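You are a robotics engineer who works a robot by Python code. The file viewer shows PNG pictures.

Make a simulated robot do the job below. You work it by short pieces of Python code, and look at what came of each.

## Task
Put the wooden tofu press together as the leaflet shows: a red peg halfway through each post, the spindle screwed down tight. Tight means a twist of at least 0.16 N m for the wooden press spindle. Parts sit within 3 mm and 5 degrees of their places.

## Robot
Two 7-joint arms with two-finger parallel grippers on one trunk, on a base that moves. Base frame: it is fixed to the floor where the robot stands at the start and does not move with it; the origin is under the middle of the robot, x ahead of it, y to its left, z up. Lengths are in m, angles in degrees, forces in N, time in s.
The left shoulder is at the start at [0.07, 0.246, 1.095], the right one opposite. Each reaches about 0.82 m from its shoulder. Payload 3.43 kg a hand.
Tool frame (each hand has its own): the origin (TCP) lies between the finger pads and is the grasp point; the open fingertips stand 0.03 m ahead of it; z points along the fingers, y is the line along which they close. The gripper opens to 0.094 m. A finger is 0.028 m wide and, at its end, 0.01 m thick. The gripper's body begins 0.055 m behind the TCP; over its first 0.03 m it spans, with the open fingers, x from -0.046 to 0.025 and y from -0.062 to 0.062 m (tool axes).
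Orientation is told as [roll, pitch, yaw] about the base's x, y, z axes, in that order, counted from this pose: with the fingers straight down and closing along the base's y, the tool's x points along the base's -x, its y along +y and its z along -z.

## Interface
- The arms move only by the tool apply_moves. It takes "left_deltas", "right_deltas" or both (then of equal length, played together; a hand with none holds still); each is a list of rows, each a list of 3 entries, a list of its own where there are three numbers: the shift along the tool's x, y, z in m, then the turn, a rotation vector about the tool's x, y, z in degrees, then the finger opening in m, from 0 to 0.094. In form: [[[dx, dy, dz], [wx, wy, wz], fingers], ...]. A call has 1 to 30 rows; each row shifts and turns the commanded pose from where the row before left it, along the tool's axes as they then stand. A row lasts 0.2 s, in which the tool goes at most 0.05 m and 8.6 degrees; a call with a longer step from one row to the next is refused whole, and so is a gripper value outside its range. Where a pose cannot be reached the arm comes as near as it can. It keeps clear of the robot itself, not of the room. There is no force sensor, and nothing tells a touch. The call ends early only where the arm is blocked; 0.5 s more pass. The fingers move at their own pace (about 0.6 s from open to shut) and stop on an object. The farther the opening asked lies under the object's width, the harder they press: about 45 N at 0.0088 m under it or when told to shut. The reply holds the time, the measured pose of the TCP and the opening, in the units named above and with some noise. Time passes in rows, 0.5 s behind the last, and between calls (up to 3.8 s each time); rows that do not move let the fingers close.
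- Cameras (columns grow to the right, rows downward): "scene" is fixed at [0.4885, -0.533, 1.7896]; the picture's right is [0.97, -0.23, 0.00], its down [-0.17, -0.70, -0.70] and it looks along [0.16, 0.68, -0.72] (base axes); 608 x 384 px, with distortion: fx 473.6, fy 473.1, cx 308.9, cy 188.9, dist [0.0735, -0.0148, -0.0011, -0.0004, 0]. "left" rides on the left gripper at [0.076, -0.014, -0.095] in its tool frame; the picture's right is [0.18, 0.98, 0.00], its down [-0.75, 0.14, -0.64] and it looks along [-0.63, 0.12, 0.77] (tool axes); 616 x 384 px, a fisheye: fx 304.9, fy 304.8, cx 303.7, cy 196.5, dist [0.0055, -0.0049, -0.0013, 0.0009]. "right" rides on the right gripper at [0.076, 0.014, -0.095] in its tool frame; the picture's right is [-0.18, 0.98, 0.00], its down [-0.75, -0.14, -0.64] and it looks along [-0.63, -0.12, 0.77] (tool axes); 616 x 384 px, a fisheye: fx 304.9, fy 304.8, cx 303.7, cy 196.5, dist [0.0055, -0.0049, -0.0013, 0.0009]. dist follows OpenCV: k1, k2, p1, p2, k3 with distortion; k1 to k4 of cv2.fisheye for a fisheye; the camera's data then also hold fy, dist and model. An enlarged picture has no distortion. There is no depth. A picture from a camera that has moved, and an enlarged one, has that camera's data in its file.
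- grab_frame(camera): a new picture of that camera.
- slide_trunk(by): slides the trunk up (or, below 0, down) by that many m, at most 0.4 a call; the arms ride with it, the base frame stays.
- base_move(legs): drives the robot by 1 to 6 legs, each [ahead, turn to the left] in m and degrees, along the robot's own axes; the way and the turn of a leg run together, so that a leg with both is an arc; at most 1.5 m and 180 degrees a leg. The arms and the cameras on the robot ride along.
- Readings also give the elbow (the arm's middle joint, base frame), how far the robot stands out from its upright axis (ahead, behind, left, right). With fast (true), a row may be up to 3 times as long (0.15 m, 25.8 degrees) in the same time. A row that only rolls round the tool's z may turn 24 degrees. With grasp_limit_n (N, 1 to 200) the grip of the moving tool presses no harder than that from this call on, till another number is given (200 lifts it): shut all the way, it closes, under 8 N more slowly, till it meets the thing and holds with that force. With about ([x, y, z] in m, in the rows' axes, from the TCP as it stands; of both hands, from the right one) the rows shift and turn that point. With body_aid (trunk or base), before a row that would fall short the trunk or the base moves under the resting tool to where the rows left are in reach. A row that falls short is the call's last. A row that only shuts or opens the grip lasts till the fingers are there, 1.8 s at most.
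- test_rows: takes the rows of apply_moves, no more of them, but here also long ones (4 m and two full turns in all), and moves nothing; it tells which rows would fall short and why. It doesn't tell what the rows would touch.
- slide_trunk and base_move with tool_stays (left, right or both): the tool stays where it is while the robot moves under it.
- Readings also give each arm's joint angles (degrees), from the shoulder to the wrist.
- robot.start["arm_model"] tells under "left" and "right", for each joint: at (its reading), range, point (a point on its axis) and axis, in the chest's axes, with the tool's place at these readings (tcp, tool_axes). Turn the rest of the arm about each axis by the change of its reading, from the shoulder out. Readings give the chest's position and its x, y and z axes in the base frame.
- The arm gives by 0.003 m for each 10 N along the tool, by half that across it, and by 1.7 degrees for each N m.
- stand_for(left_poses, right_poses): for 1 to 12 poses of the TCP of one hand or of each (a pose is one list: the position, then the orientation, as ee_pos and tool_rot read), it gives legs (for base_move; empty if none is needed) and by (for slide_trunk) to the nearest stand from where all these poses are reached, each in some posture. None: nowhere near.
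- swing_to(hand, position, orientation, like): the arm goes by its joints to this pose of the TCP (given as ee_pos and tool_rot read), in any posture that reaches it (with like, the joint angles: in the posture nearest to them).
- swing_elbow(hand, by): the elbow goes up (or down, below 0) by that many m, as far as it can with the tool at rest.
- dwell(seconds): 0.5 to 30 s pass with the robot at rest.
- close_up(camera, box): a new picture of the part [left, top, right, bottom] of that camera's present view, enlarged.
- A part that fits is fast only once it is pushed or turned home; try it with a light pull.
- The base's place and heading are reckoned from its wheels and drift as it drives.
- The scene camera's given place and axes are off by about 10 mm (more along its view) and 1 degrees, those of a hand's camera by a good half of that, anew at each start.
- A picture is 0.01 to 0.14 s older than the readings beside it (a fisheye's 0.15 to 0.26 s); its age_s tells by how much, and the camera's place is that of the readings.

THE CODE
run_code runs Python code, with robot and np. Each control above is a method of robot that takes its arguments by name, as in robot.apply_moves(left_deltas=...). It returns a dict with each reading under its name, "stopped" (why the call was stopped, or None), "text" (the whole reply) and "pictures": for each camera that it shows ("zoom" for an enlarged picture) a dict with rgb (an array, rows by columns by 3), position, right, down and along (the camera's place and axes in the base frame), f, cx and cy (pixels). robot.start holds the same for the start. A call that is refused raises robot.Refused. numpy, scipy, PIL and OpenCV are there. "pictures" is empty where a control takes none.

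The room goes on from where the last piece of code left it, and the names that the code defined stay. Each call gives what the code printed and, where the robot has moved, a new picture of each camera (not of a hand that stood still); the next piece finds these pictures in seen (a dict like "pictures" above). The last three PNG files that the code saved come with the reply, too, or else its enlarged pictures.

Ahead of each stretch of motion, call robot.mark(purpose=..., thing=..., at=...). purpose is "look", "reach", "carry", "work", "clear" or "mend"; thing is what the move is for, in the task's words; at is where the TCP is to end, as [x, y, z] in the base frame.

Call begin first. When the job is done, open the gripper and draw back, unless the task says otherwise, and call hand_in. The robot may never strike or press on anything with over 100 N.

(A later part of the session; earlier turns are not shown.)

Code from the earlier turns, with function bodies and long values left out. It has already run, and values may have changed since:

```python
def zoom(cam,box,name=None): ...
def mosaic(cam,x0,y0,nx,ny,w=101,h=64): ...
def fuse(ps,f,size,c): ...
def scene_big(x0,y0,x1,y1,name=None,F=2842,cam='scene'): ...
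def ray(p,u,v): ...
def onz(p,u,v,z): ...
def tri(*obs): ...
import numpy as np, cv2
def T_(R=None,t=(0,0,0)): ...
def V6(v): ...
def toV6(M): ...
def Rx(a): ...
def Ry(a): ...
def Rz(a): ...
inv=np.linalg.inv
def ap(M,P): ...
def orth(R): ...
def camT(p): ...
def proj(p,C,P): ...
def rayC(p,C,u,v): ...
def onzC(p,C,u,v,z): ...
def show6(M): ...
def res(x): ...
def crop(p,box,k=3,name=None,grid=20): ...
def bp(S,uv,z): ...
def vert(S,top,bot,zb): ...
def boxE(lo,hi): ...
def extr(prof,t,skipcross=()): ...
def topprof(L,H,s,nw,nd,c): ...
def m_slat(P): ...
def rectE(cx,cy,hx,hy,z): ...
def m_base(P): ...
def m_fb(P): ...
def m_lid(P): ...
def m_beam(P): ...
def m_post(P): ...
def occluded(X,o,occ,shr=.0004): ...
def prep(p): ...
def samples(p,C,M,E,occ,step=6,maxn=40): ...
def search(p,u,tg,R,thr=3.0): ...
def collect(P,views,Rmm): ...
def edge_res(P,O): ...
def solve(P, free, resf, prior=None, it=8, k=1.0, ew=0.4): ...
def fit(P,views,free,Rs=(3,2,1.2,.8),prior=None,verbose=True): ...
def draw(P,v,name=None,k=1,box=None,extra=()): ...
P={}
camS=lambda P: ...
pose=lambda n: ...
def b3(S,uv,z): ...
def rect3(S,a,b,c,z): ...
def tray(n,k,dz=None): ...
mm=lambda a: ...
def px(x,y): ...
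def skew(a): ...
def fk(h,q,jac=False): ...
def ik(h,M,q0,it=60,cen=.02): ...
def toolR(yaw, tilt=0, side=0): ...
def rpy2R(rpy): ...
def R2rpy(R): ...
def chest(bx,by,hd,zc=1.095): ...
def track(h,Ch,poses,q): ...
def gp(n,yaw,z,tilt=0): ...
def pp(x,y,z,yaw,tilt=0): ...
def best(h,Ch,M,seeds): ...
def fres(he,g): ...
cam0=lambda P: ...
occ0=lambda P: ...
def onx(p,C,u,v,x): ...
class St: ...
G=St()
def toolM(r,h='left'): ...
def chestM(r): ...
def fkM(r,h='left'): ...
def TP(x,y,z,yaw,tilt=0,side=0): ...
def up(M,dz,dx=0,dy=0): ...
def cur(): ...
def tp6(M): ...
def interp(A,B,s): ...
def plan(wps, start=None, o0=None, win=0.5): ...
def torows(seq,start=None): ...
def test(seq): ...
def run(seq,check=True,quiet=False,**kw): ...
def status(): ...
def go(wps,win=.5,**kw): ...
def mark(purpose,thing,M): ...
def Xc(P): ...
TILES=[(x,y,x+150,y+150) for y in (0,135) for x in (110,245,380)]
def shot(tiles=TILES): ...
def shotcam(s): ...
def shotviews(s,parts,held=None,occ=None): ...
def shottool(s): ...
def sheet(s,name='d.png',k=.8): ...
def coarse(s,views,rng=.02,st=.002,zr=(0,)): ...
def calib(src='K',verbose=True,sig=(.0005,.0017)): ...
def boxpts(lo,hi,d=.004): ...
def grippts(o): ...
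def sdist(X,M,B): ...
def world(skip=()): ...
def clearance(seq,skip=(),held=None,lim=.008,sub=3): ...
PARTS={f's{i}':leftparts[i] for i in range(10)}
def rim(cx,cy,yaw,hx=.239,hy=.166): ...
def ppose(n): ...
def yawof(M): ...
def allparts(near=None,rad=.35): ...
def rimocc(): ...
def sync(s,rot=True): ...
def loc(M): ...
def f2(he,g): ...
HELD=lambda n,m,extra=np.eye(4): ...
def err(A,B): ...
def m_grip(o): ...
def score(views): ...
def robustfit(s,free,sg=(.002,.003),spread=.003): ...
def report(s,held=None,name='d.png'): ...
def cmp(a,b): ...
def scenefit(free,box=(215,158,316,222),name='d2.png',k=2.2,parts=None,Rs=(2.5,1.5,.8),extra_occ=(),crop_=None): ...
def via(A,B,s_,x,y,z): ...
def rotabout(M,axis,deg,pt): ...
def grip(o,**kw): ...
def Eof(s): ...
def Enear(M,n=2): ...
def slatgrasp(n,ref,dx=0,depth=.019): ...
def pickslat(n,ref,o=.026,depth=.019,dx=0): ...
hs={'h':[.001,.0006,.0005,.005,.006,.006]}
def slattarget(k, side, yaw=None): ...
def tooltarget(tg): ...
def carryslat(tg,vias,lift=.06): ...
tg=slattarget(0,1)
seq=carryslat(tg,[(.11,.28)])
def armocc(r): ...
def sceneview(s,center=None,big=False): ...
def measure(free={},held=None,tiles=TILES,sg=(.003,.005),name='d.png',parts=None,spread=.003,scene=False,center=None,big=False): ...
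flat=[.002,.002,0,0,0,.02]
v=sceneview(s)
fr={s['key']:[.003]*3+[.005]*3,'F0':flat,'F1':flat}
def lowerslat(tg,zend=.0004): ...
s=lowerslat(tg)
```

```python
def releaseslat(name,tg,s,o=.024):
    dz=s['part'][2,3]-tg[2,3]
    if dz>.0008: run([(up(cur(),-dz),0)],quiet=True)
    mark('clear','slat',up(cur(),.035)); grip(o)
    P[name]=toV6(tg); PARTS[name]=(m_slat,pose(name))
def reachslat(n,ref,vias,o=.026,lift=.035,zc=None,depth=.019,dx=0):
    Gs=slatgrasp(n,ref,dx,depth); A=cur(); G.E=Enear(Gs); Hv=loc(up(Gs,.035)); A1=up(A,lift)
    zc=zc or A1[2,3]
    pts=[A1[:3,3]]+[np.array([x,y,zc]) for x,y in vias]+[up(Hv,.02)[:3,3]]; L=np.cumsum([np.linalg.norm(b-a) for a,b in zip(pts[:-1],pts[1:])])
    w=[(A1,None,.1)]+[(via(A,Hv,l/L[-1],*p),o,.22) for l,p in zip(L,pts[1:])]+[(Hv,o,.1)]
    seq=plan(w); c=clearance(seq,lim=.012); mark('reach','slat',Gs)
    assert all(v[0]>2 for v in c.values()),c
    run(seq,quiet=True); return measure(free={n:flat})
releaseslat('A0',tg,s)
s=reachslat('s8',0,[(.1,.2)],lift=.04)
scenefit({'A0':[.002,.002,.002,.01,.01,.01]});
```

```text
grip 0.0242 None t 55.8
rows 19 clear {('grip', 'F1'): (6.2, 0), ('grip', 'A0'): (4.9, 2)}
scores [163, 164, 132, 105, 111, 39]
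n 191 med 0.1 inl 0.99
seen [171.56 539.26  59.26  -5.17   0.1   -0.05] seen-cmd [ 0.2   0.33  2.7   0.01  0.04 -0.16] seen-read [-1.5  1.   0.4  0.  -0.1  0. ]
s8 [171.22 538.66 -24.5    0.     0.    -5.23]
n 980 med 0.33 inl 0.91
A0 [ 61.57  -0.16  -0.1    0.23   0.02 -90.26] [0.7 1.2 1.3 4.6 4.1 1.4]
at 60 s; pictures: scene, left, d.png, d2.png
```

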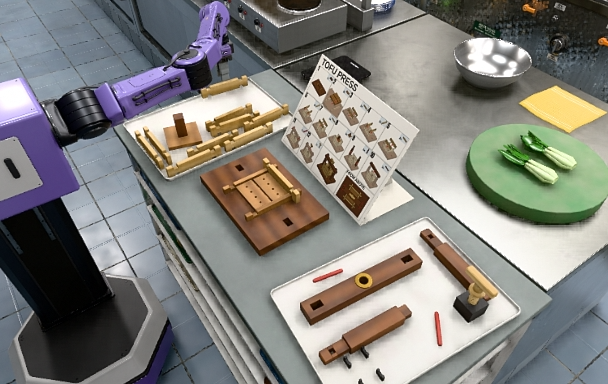

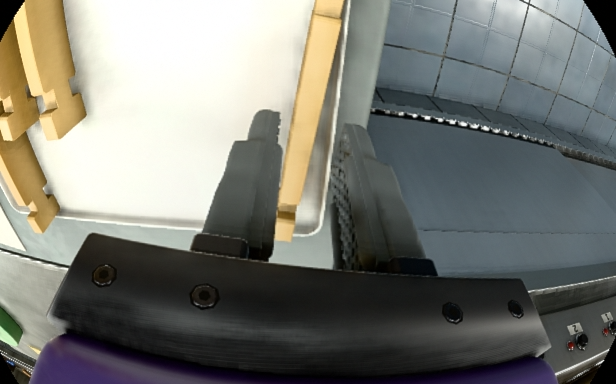

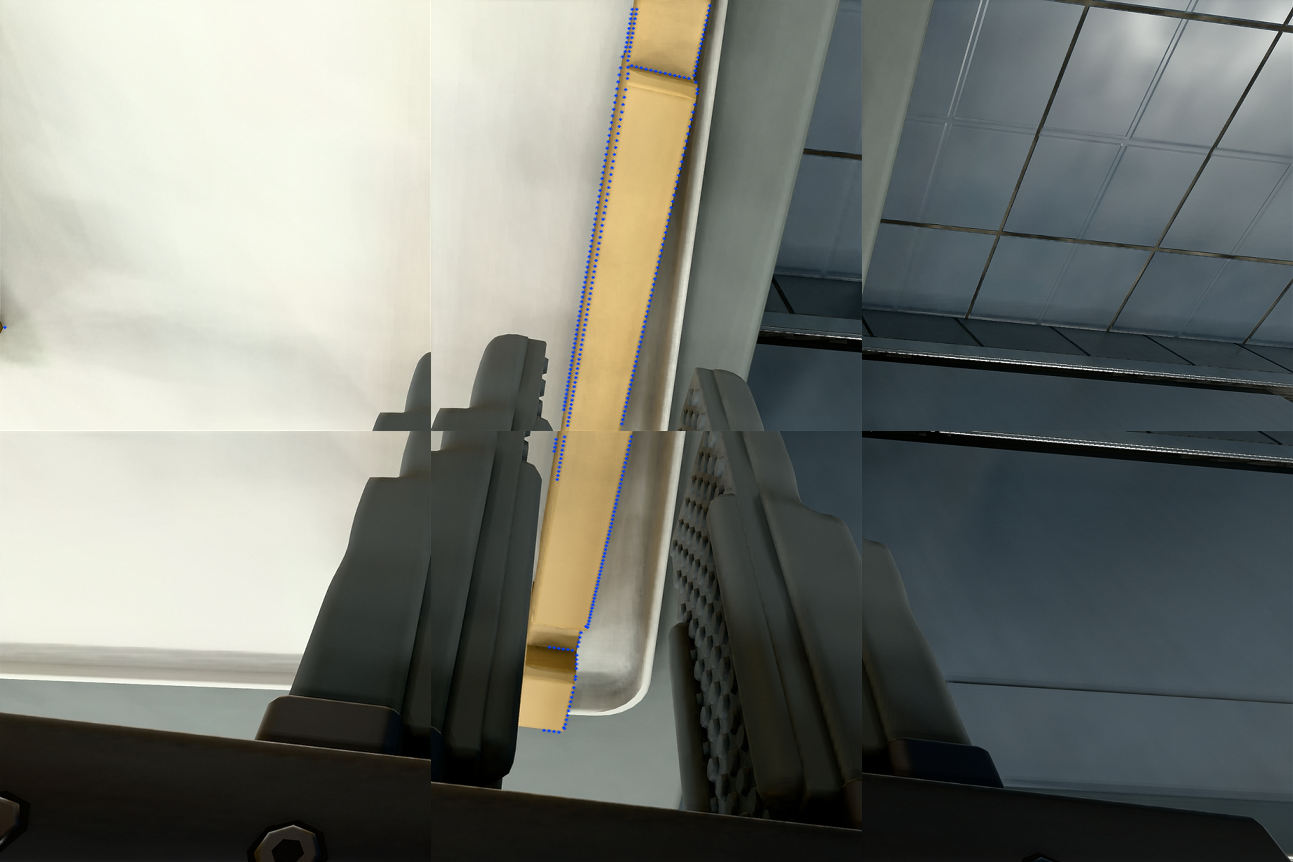

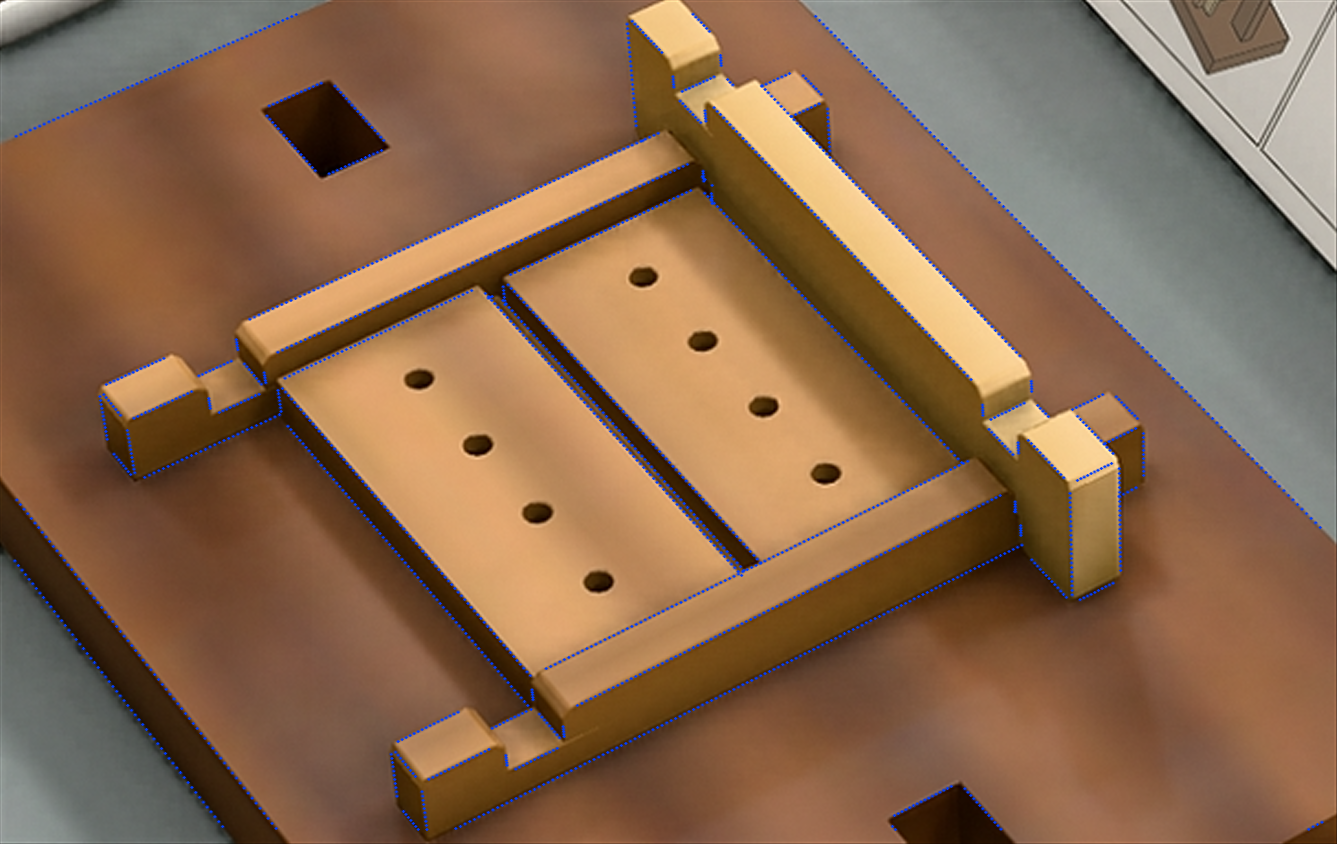

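```python
hs={'h':[.001,.0006,.0012,.005,.006,.006]}
H=pickslat('s8',0)
tg=slattarget(0,-1)
seq=carryslat(tg,[(.03,.25)],lift=.065)
run(seq)
s=measure(free=hs,held=(m_slat,'h',G.flip),scene=True)
```

```text
rows 6 clear {}
grip 0.011 None t 62.2
scores [121, 122]
n 136 med 0.1 inl 0.99
seen [171.72 538.57  20.62  -5.23  -0.04   0.05] seen-cmd [ 0.69  0.25  2.03  0.01  0.01 -0.11] seen-read [-1.4  0.2 -0.9 -0.1 -0.2  0.2]
s8 [170.92 538.47 -24.5    0.     0.    -5.28]
in hand [ 0.76 -0.21 46.33  0.05 -0.04  0.04]
rows 20 clear {('grip', 'rimL'): (7.1, 0), ('held', 'table'): (-1.1, 0), ('held', 'rimL'): (-1.2, 0), ('held', 'B'): (5.4, 19)}
t 66.6 cmd [-60.74  -0.59  69.52 -89.93  -0.04   0.03] open 0.011 
  read-cmd [ 0.88  1.16  3.11  0.16 -0.27 -0.35] fk-cmd [-0.02 -0.07  2.    0.13 -0.25 -0.37] 
  q [108.5, -19.7, -78.4, 119.8, 104.3, -91.7, -70.2] chest [-0.0622, 0.475, 1.0951]
scores [838, 832, 675, 441, 837, 837]
n 1130 med 0.28 inl 0.91
hand only [-61.79   1.21  25.56   0.23   0.14 -90.16]
n 1891 med 0.39 inl 0.91
seen [-61.86   0.36  72.01 -90.09  -0.21   0.29] seen-cmd [-1.12  0.95  2.49 -0.16 -0.17  0.26] seen-read [-2.  -0.2 -0.6  0.2 -0.  -0. ]
h [ 0.73 -0.1  47.62  0.06  0.31  0.07] part [-61.71   1.27  24.39   0.23   0.52 -90.16]
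at 67 s; pictures: scene, left, d2.png, d.png
```

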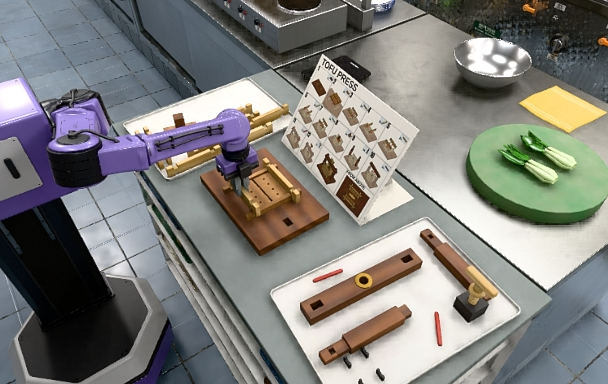

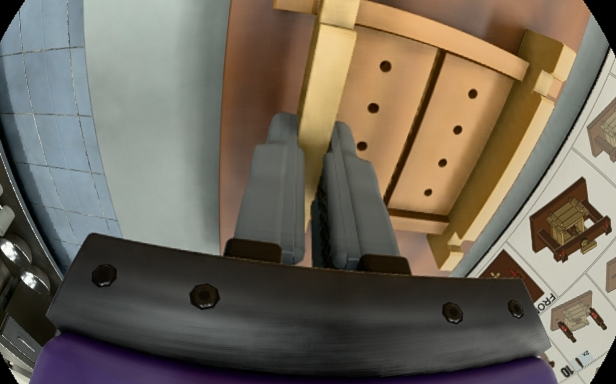

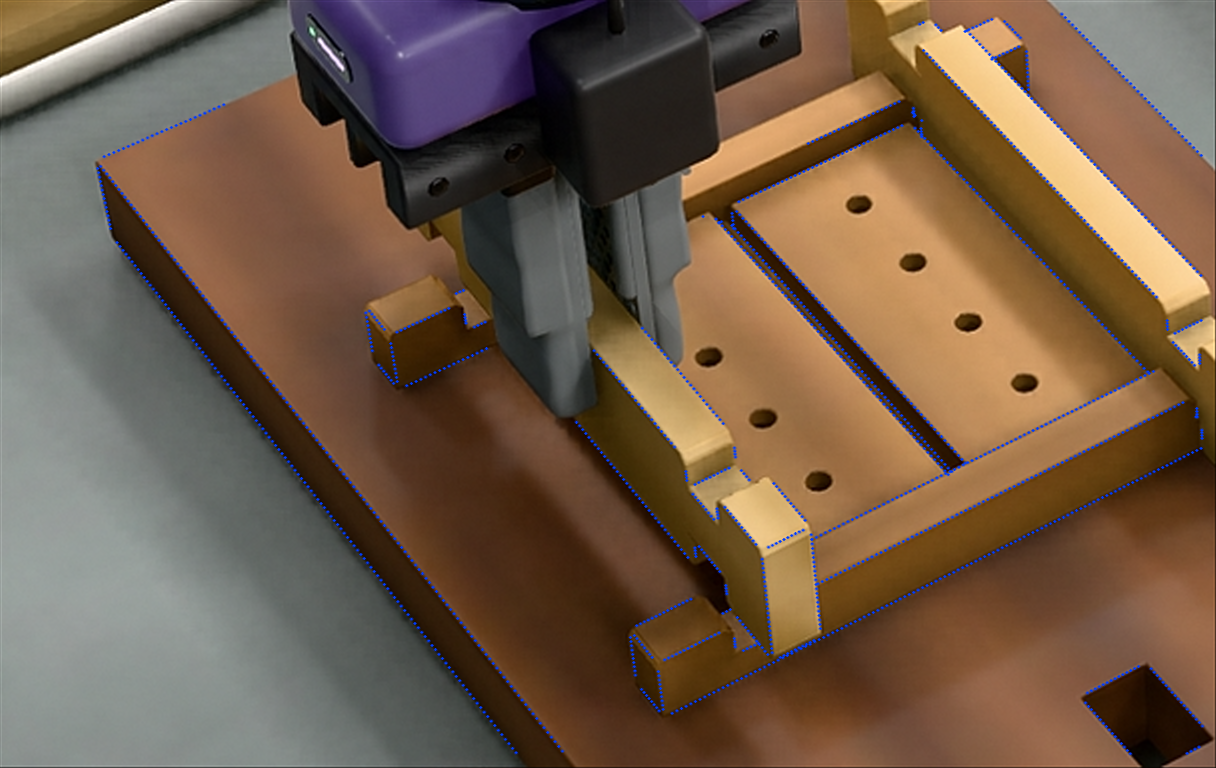

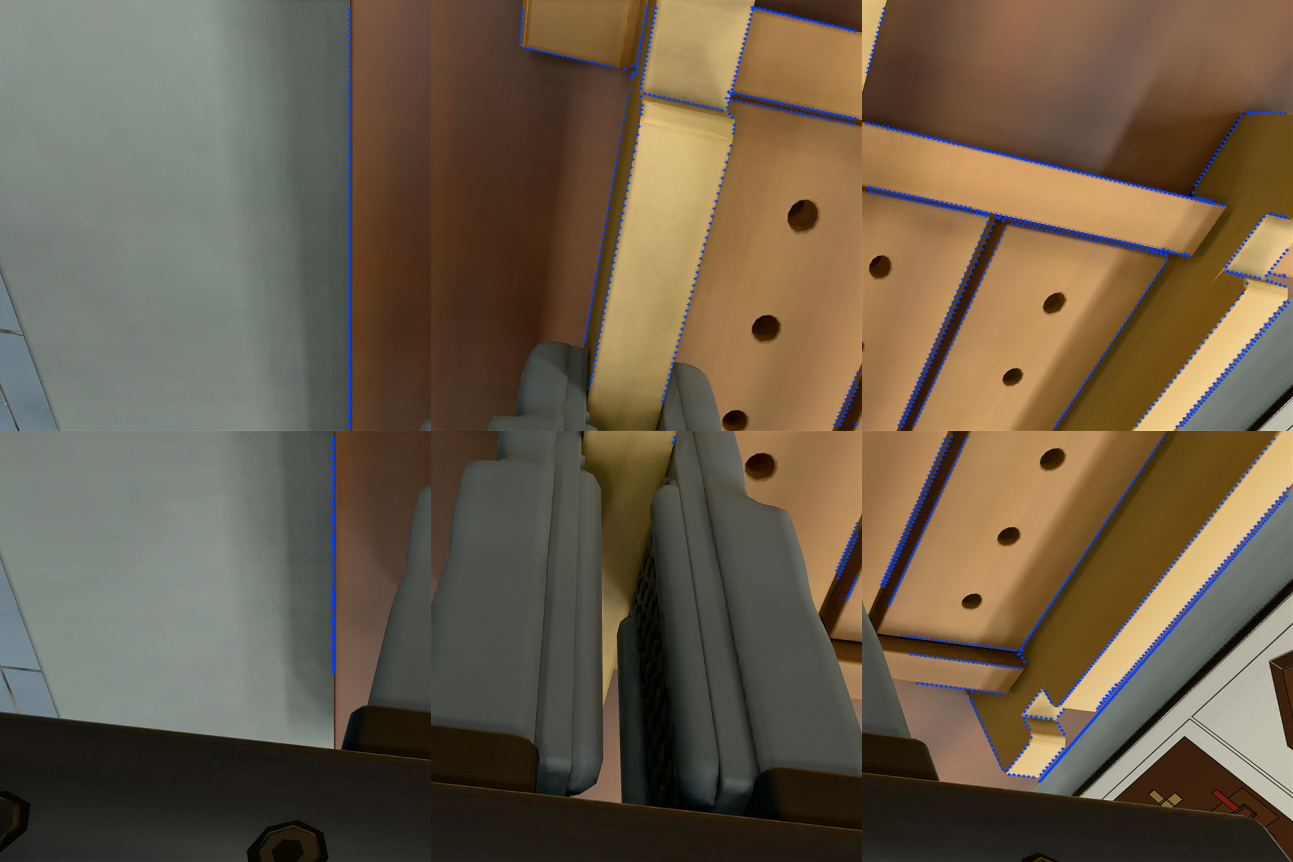

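```python
s=lowerslat(tg,-.0003)
```

```text
scores [731, 424, 731, 733, 731, 733]
n 930 med 0.25 inl 0.94
hand only [-60.73   0.49  -0.45  -0.26   0.11 -90.19]
n 1499 med 0.27 inl 0.93
seen [-60.51  -0.13  46.65 -90.16   0.23  -0.16] seen-cmd [-0.57  1.32  1.81 -0.39 -0.25  0.05] seen-read [-2.   0.6 -2.3  0.   0.  -0.4]
h [ 0.8  -0.17 46.87 -0.02  0.23  0.12] part [-60.81   0.47  -0.22  -0.14  -0.   -90.28]
off target [ 0.3  0.5 -0.2] chest [ 0.03 -0.01]
at 68 s; pictures: scene, left, d2.png
```

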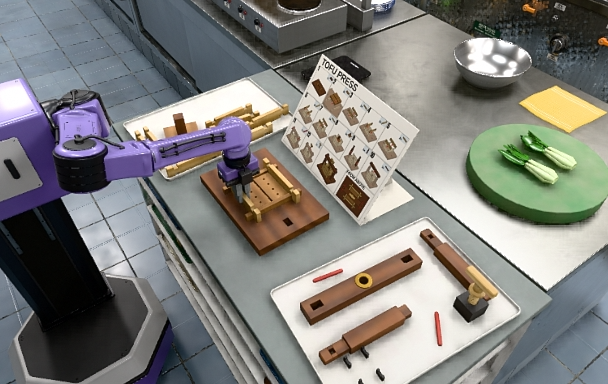

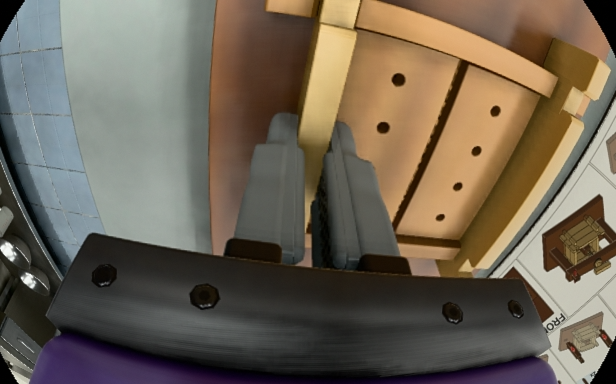

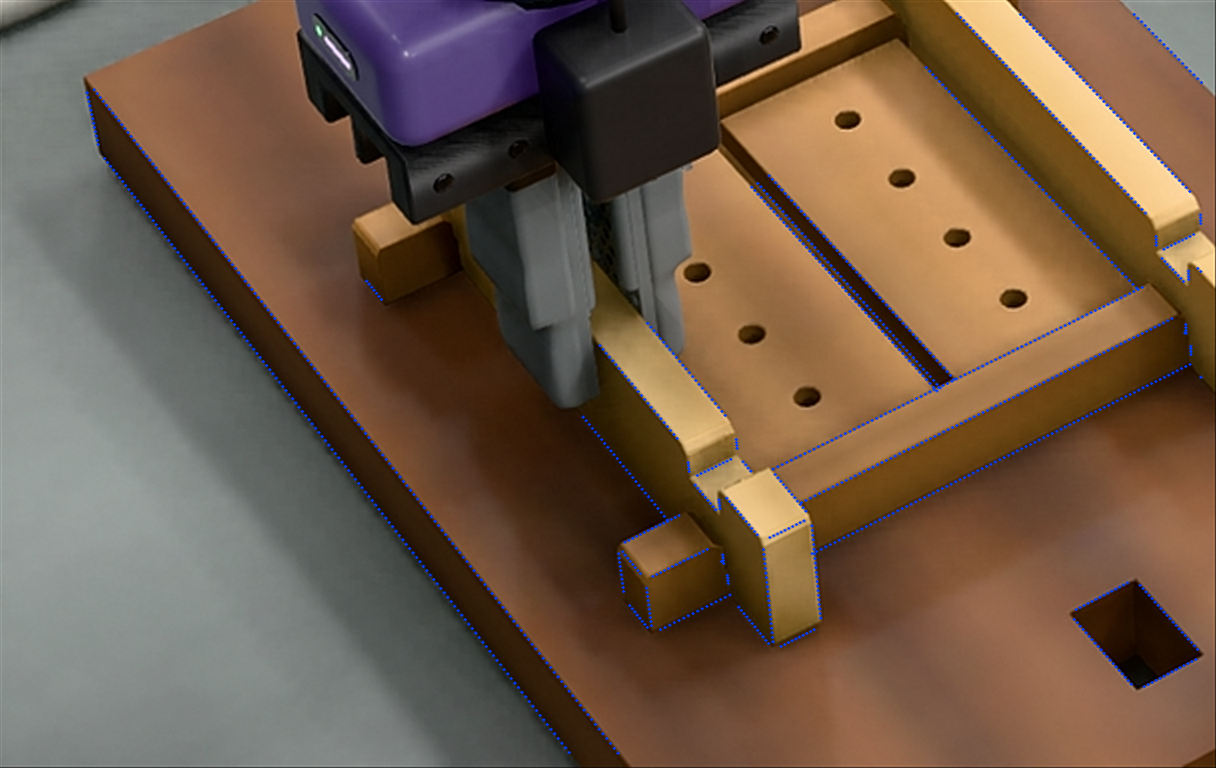

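```python
releaseslat('A1',tg,s)
s=reachslat('s6',0,[],o=.024,lift=.04)
scenefit({'A0':[.002,.002,.001,.01,.01,.01],'A1':[.002,.002,.001,.01,.01,.01]},name=None)
H=pickslat('s6',0,o=.024)
tg=slattarget(1,-1)
seq=carryslat(tg,[],lift=.06)
```

```text
grip 0.024 None t 69.0
rows 17 clear {('grip', 'F0'): (4.4, 0), ('grip', 'A1'): (4.1, 2)}
scores [799, 805, 804, 674, 798, 124]
n 948 med 0.17 inl 0.97
seen [ 98.05 329.86  57.22  -4.05   0.26   0.04] seen-cmd [ 0.45  1.09  1.88 -0.03  0.24 -0.06] seen-read [ 0.4  1.5  1.2  0.  -0.   0. ]
s6 [ 97.64 328.9  -24.5    0.     0.    -4.07]
n 1086 med 0.3 inl 0.92
A0 [ 61.61  -0.11  -0.1    0.28   0.04 -90.25] [0.5 0.8 0.9 4.5 4.  1.2]
A1 [-61.12   0.23   0.09  -0.34  -0.11 -90.21] [0.4 0.8 0.9 3.1 3.2 1. ]
rows 6 clear {('grip', 's6'): (4.8, 3)}
grip 0.0109 None t 75.1
scores [727, 729]
n 941 med 0.26 inl 0.95
seen [ 97.66 328.05  20.94  -4.12  -0.12   0.37] seen-cmd [ 0.47  0.24  1.54 -0.08  0.12  0.31] seen-read [-0.5  1.2 -1.3 -0.  -0.  -0. ]
s6 [ 97.64 327.95 -24.5    0.     0.    -4.29]
in hand [-0.08 -0.41 46.65  0.37 -0.12  0.17]
rows 16 clear {('grip', 's5'): (11.1, 0), ('held', 'table'): (-0.8, 0), ('held', 's5'): (10.1, 3), ('held', 'A0'): (5.6, 15), ('held', 'A1'): (5.2, 15)}
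at 75 s; pictures: scene, left, d.png, d2.png
```

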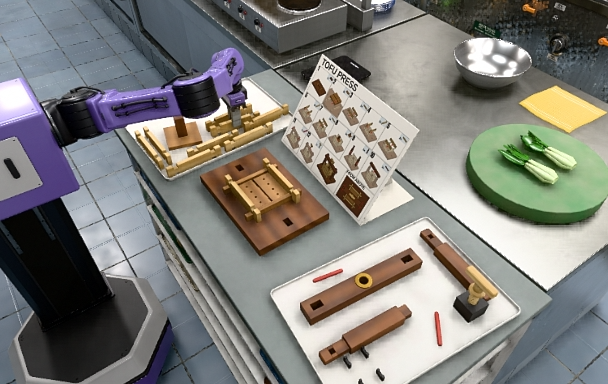

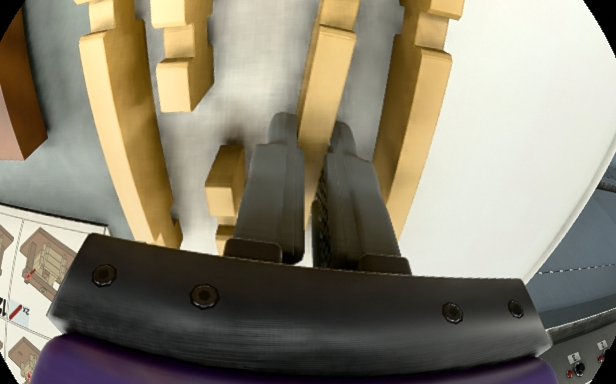

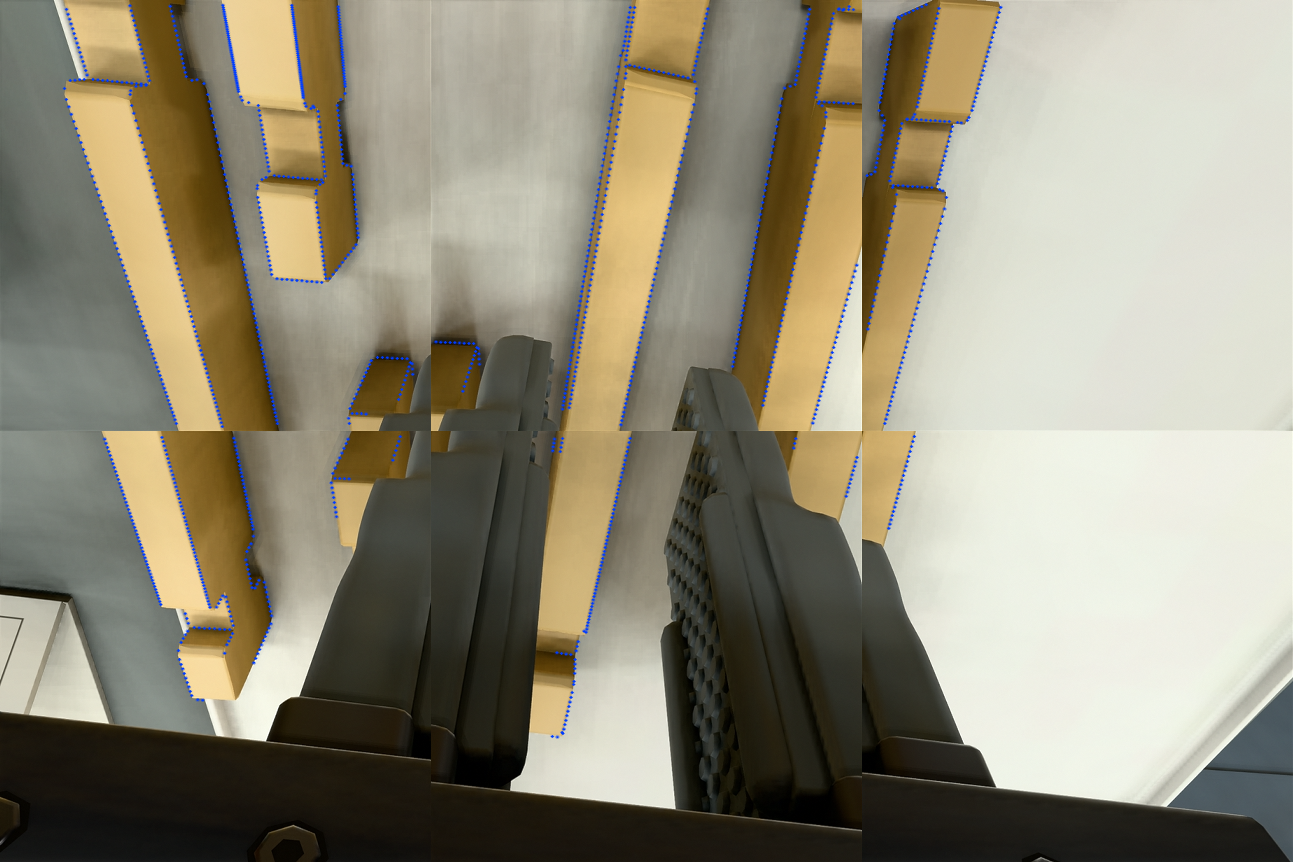

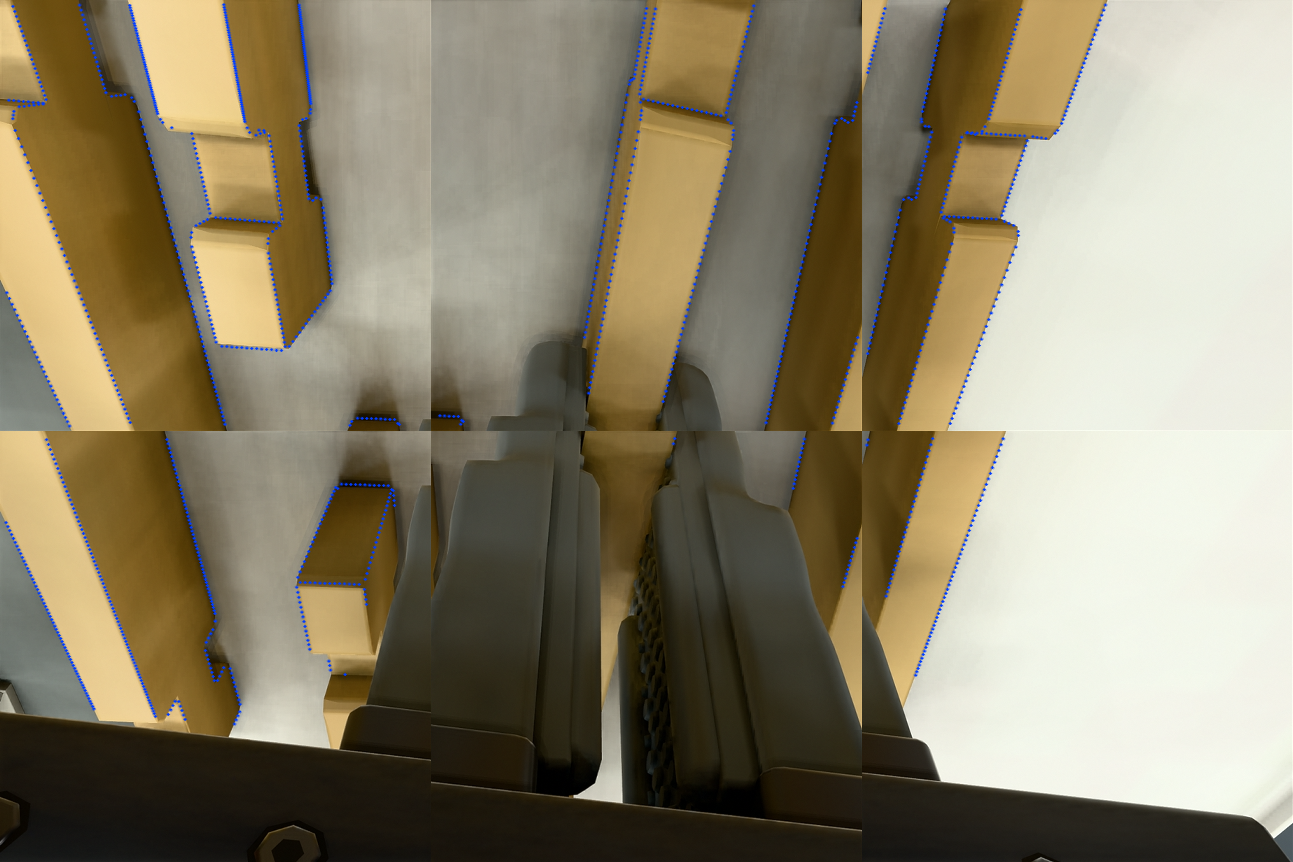

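```python
run(seq)
s=measure(free=hs,held=(m_slat,'h',G.flip),scene=True)
```

```text
t 78.7 cmd [ -0.06 -61.14  87.73   0.16  -0.1    0.31] open 0.0108 
  read-cmd [ 0.21  0.02  1.5   0.09 -0.4  -0.14] fk-cmd [-0.53 -1.09  1.66  0.06 -0.37 -0.12] 
  q [111.4, -7.1, -76.1, 98.5, 96.7, -91.1, 30.4] chest [-0.0621, 0.4749, 1.0969]
scores [946, 947, 398, 391, 948, 633]
n 1309 med 0.29 inl 0.9
hand only [ -0.98 -60.96  42.36   0.33  -0.11  -0.52]
n 2180 med 0.48 inl 0.86
seen [ -1.14 -61.19  89.2   -0.35   0.01   0.74] seen-cmd [-1.08 -0.05  1.47 -0.51  0.11  0.43] seen-read [-1.3 -0.1 -0.  -0.4 -0.3  0.3]
h [-0.36  0.01 48.04  0.38 -0.59 -0.06] part [ -0.77 -60.56  41.16   0.36  -0.59  -0.3 ]
at 79 s; pictures: scene, left, d2.png, d.png
```

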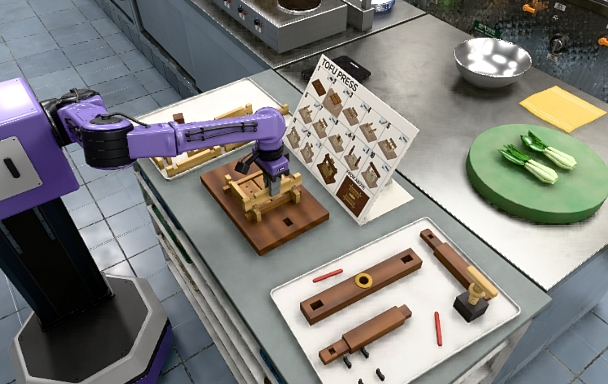

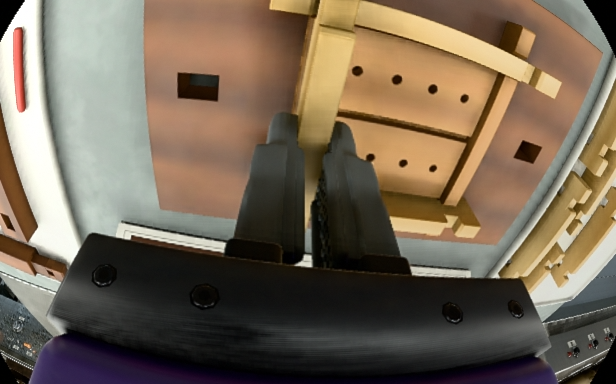

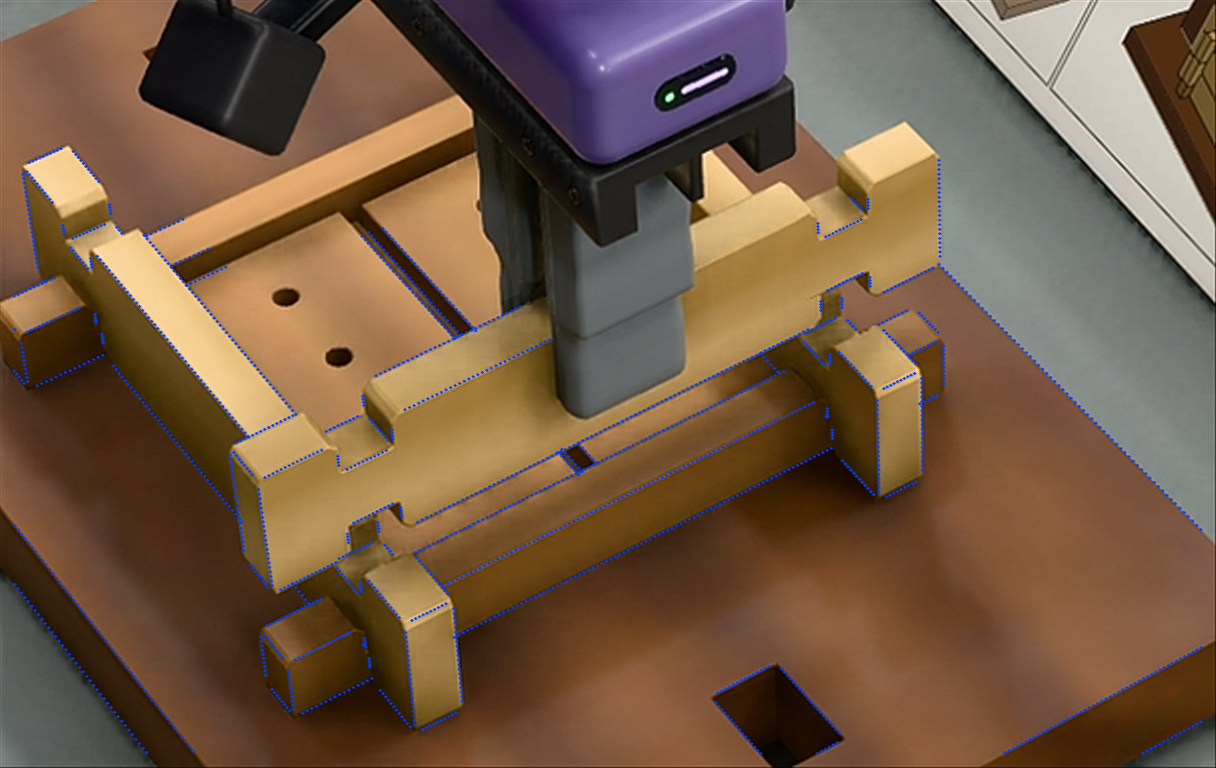

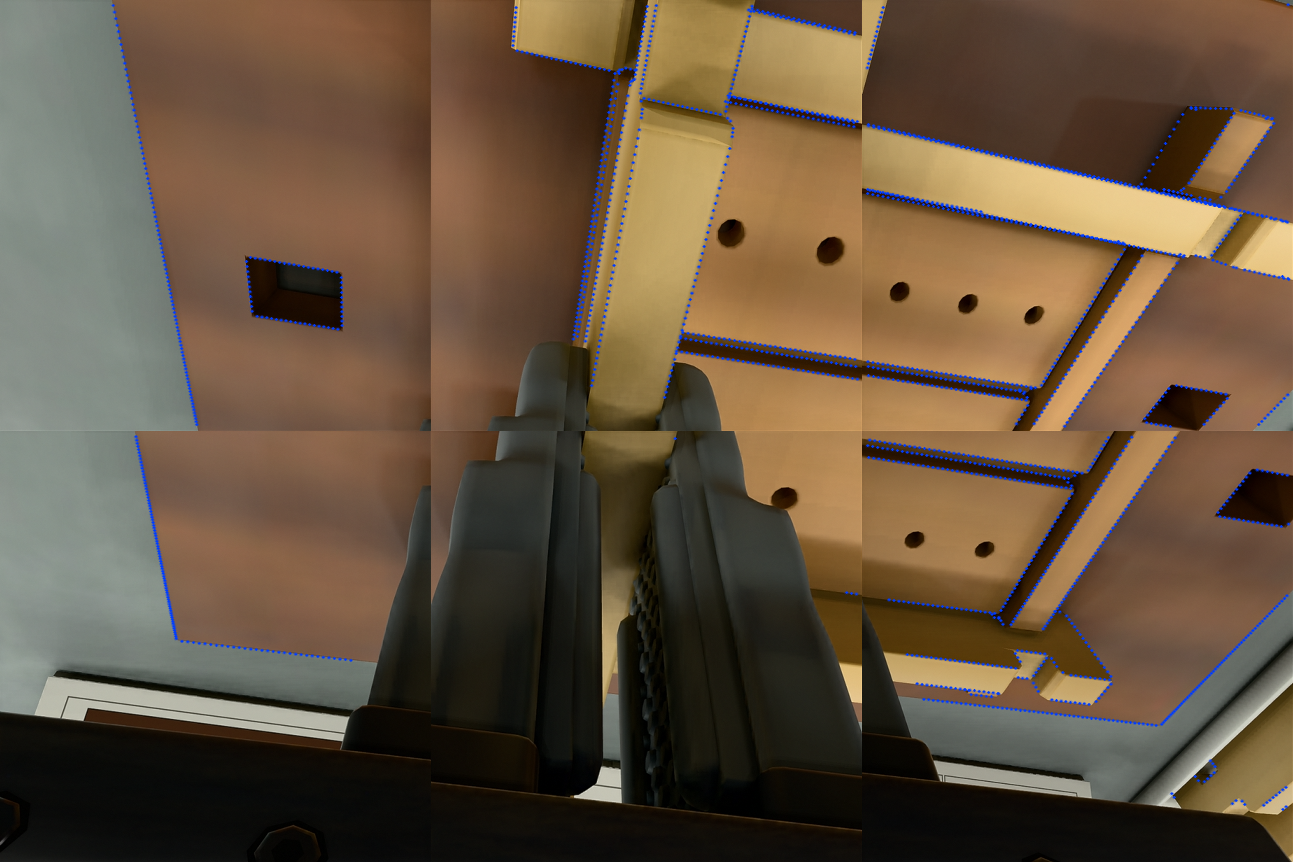

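```python
s=lowerslat(tg,.0004)
```

```text
scores [727, 729, 729, 699, 728, 728]
n 1207 med 0.38 inl 0.82
hand only [  0.9  -60.92  18.83   0.03  -0.23   0.02]
n 1952 med 0.56 inl 0.8
seen [  0.72 -61.03  66.16   0.21  -0.28   0.37] seen-cmd [-0.48  0.36  1.2  -0.24  0.41  0.41] seen-read [-1.7  0.6  0.4 -0.   0.   0.1]
h [-0.39 -0.23 47.43  0.05 -0.47  0.37] part [  0.88 -60.96  18.73   0.32  -0.19  -0.16]
off target [0.9 0.1 0.7] chest [0.   0.02]
at 80 s; pictures: scene, left, d2.png
```

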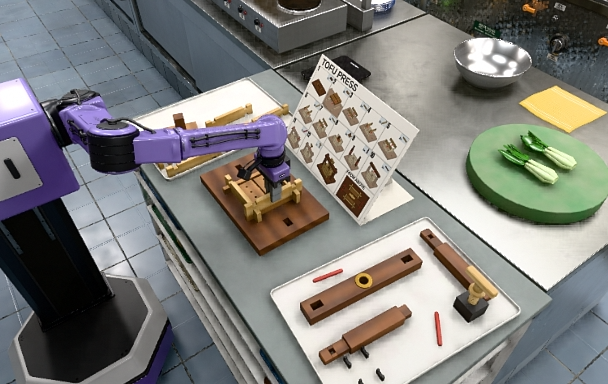

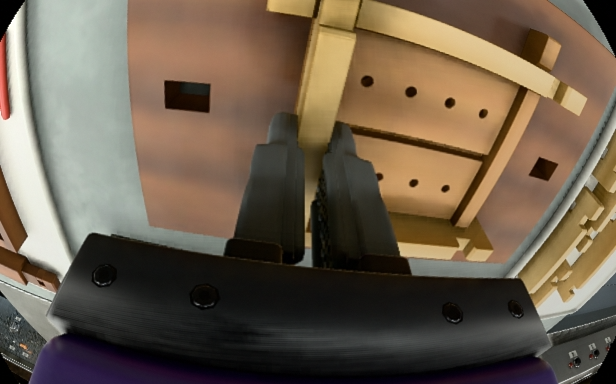

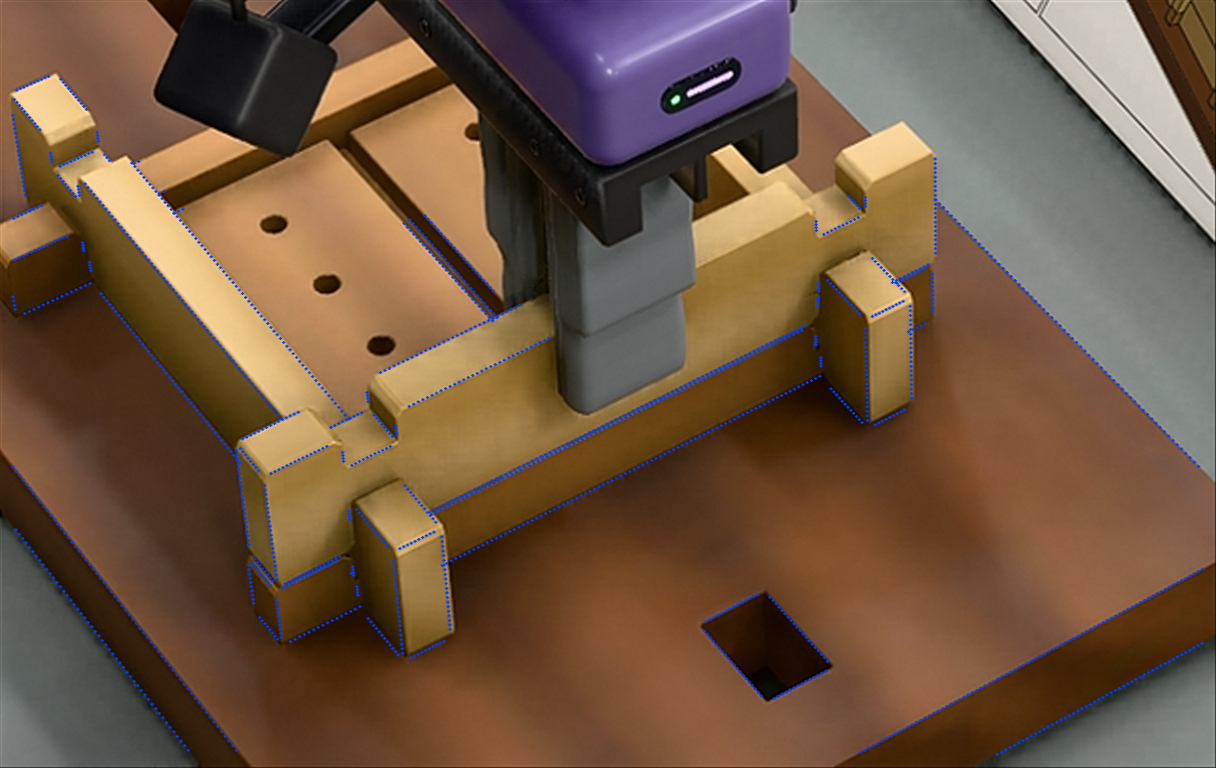

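```python
releaseslat('B0',tg,s)
s=reachslat('s5',0,[],o=.026,lift=.045)
def checkbox(names,name='d2.png',box=(208,140,322,235),extra={}):
    fr={n:[.002,.002,.001,.01,.01,.01] for n in names}; fr['B']=[.002,.002,0,0,0,.01]; fr.update(extra)
    return scenefit(fr,box=box,name=name,k=1.8,extra_occ=armocc(G.r))
checkbox(['A0','A1','B0']);
```

```text
grip 0.0241 None t 80.8
rows 16 clear {('grip', 'B0'): (5.3, 2)}
scores [531, 529, 531, 454, 284, 520]
n 649 med 0.2 inl 0.98
seen [197.02 296.45  59.36   3.15  -0.18  -0.19] seen-cmd [ 0.88  0.37  4.54 -0.37 -0.07 -0.11] seen-read [-2.1  0.2  1.5 -0.3 -0.2 -0.3]
s5 [196.61 296.62 -24.5    0.     0.     3.5 ]
n 1319 med 0.26 inl 0.92
A0 [ 61.94  -0.09  -0.07   0.22   0.   -89.95] [0.5 0.8 0.9 4.5 4.4 1.3]
A1 [-60.77   0.03   0.05  -0.35   0.09 -89.85] [0.4 0.8 0.9 3.2 3.4 1.1]
B0 [  0.91 -60.29  18.28   0.87  -0.07  -0.15] [0.4 0.7 0.8 3.6 3.2 2.6]
B [-0.02 -0.04  0.    0.    0.    0.04] [0.  0.1 0.  0.  0.  0.5]
at 84 s; pictures: scene, left, d.png, d2.png
```

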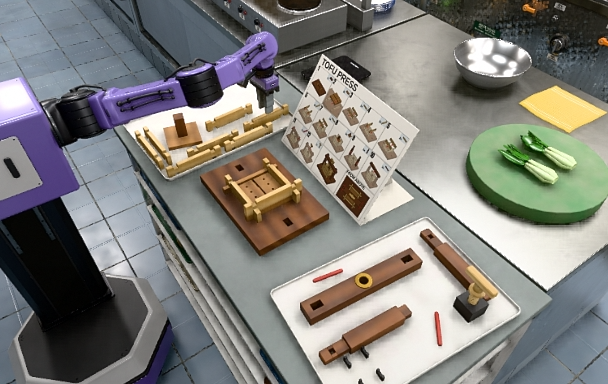

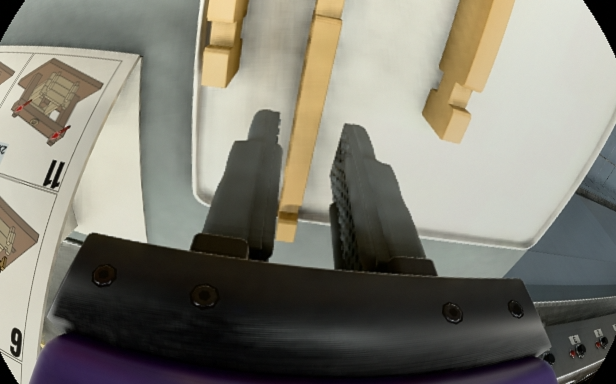

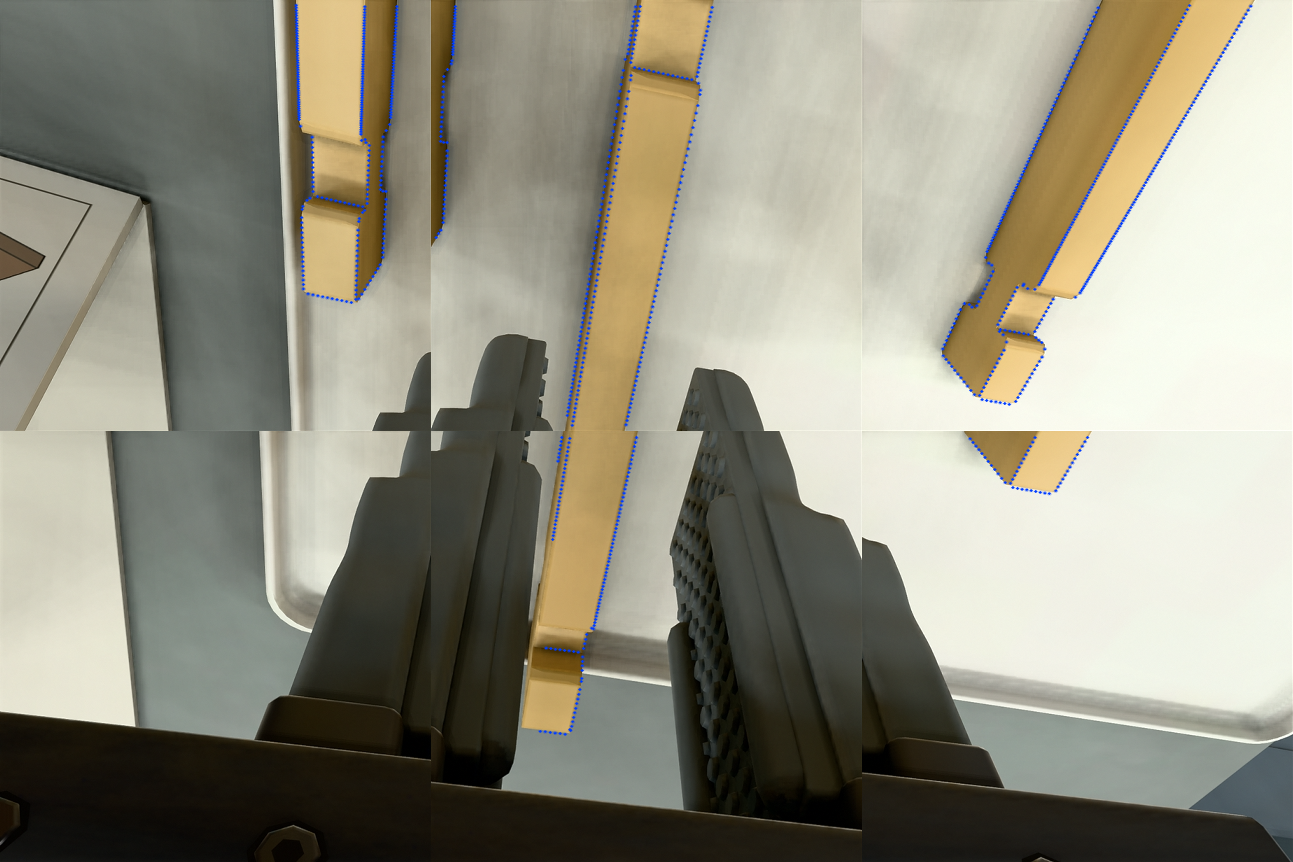

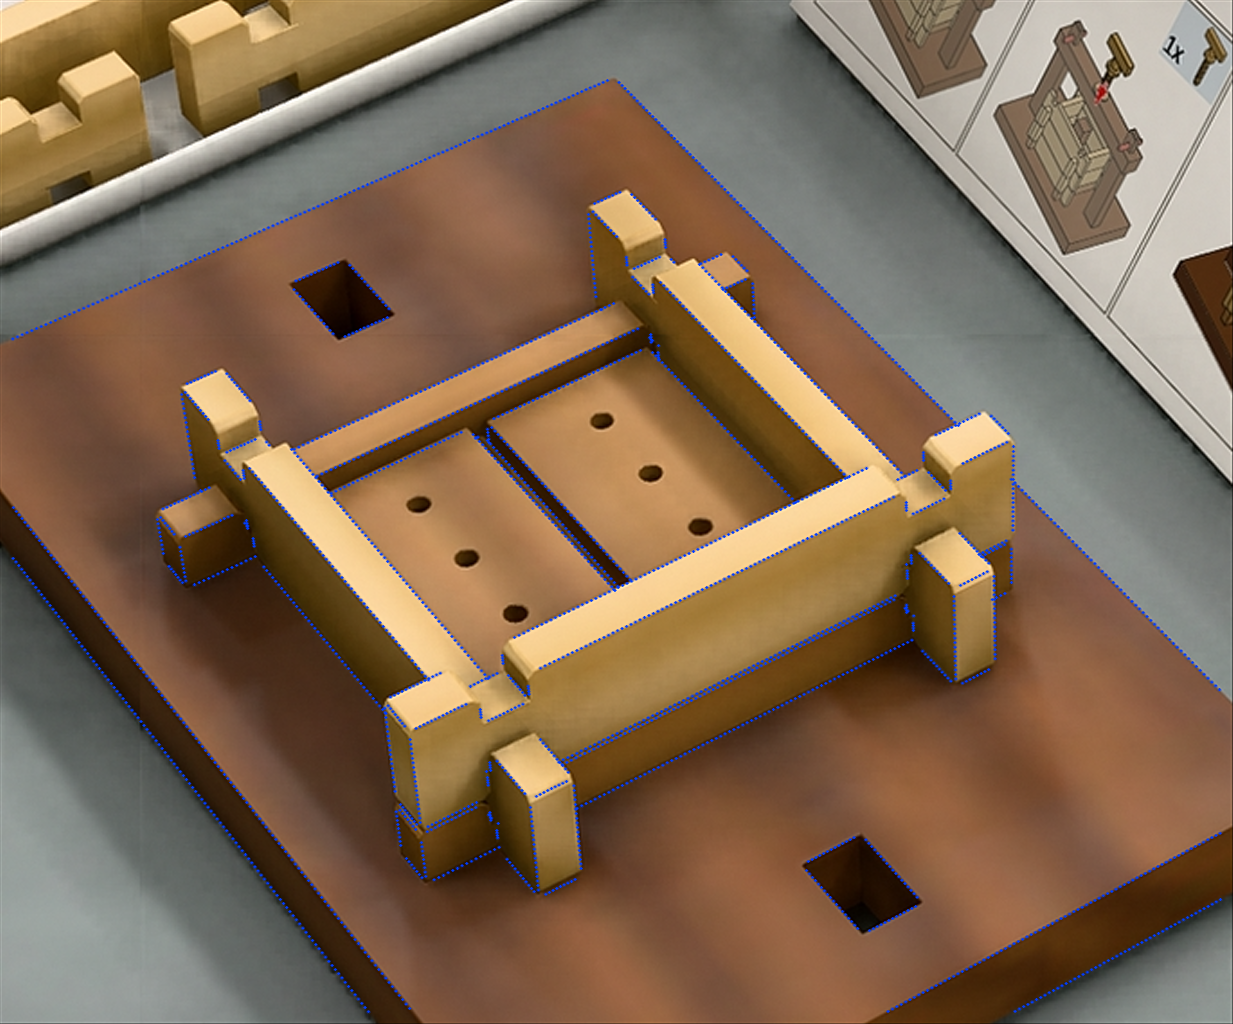

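```python
P['B'][:]=0
H=pickslat('s5',0)
tg=slattarget(1,1); tg[0,3]+=.0003
seq=carryslat(tg,[(.08,.24)],lift=.062)
run(seq)
s=measure(free=hs,held=(m_slat,'h',G.flip),scene=True)
```

```text
rows 6 clear {}
grip 0.011 None t 86.4
scores [503, 502]
n 678 med 0.33 inl 0.98
seen [197.25 297.29  18.25   3.53  -0.04   0.04] seen-cmd [ 1.5   1.03  1.5  -0.34 -0.11 -0.07] seen-read [-1.2  2.1 -1.4  0.  -0.2  0. ]
s5 [196.66 297.22 -24.5    0.     0.     3.43]
in hand [ 0.57 -0.07 43.96  0.04 -0.04  0.1 ]
rows 14 clear {('held', 'table'): (-0.7, 0), ('held', 'rimL'): (2.3, 0), ('held', 'A0'): (5.0, 13), ('held', 'A1'): (4.9, 13)}
t 89.6 cmd [ 1.18 60.98 84.59  0.34 -0.08 -0.15] open 0.011 
  read-cmd [ 0.29  0.05 -0.05  0.05 -0.08 -0.02] fk-cmd [-0.5   0.55  2.19  0.02 -0.05 -0.06] 
  q [111.0, -5.3, -82.8, 117.0, 100.4, -91.1, 8.6] chest [-0.0631, 0.4754, 1.0963]
scores [970, 964, 623, 538, 965, 570]
n 1587 med 0.47 inl 0.83
hand only [-0.01 62.45 42.76 -0.04  0.05  0.31]
n 2615 med 0.5 inl 0.85
seen [ 0.6  62.66 86.66  0.42 -0.06 -0.03] seen-cmd [-0.58  1.68  2.07  0.08  0.02  0.12] seen-read [-0.9  1.6  2.1  0.1 -0.1  0.1]
h [ 0.47  0.02 46.2  -0.12  0.04  0.22] part [ 0.08 62.66 40.46  0.09  0.1   0.19]
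at 90 s; pictures: scene, left, d2.png, d.png
```

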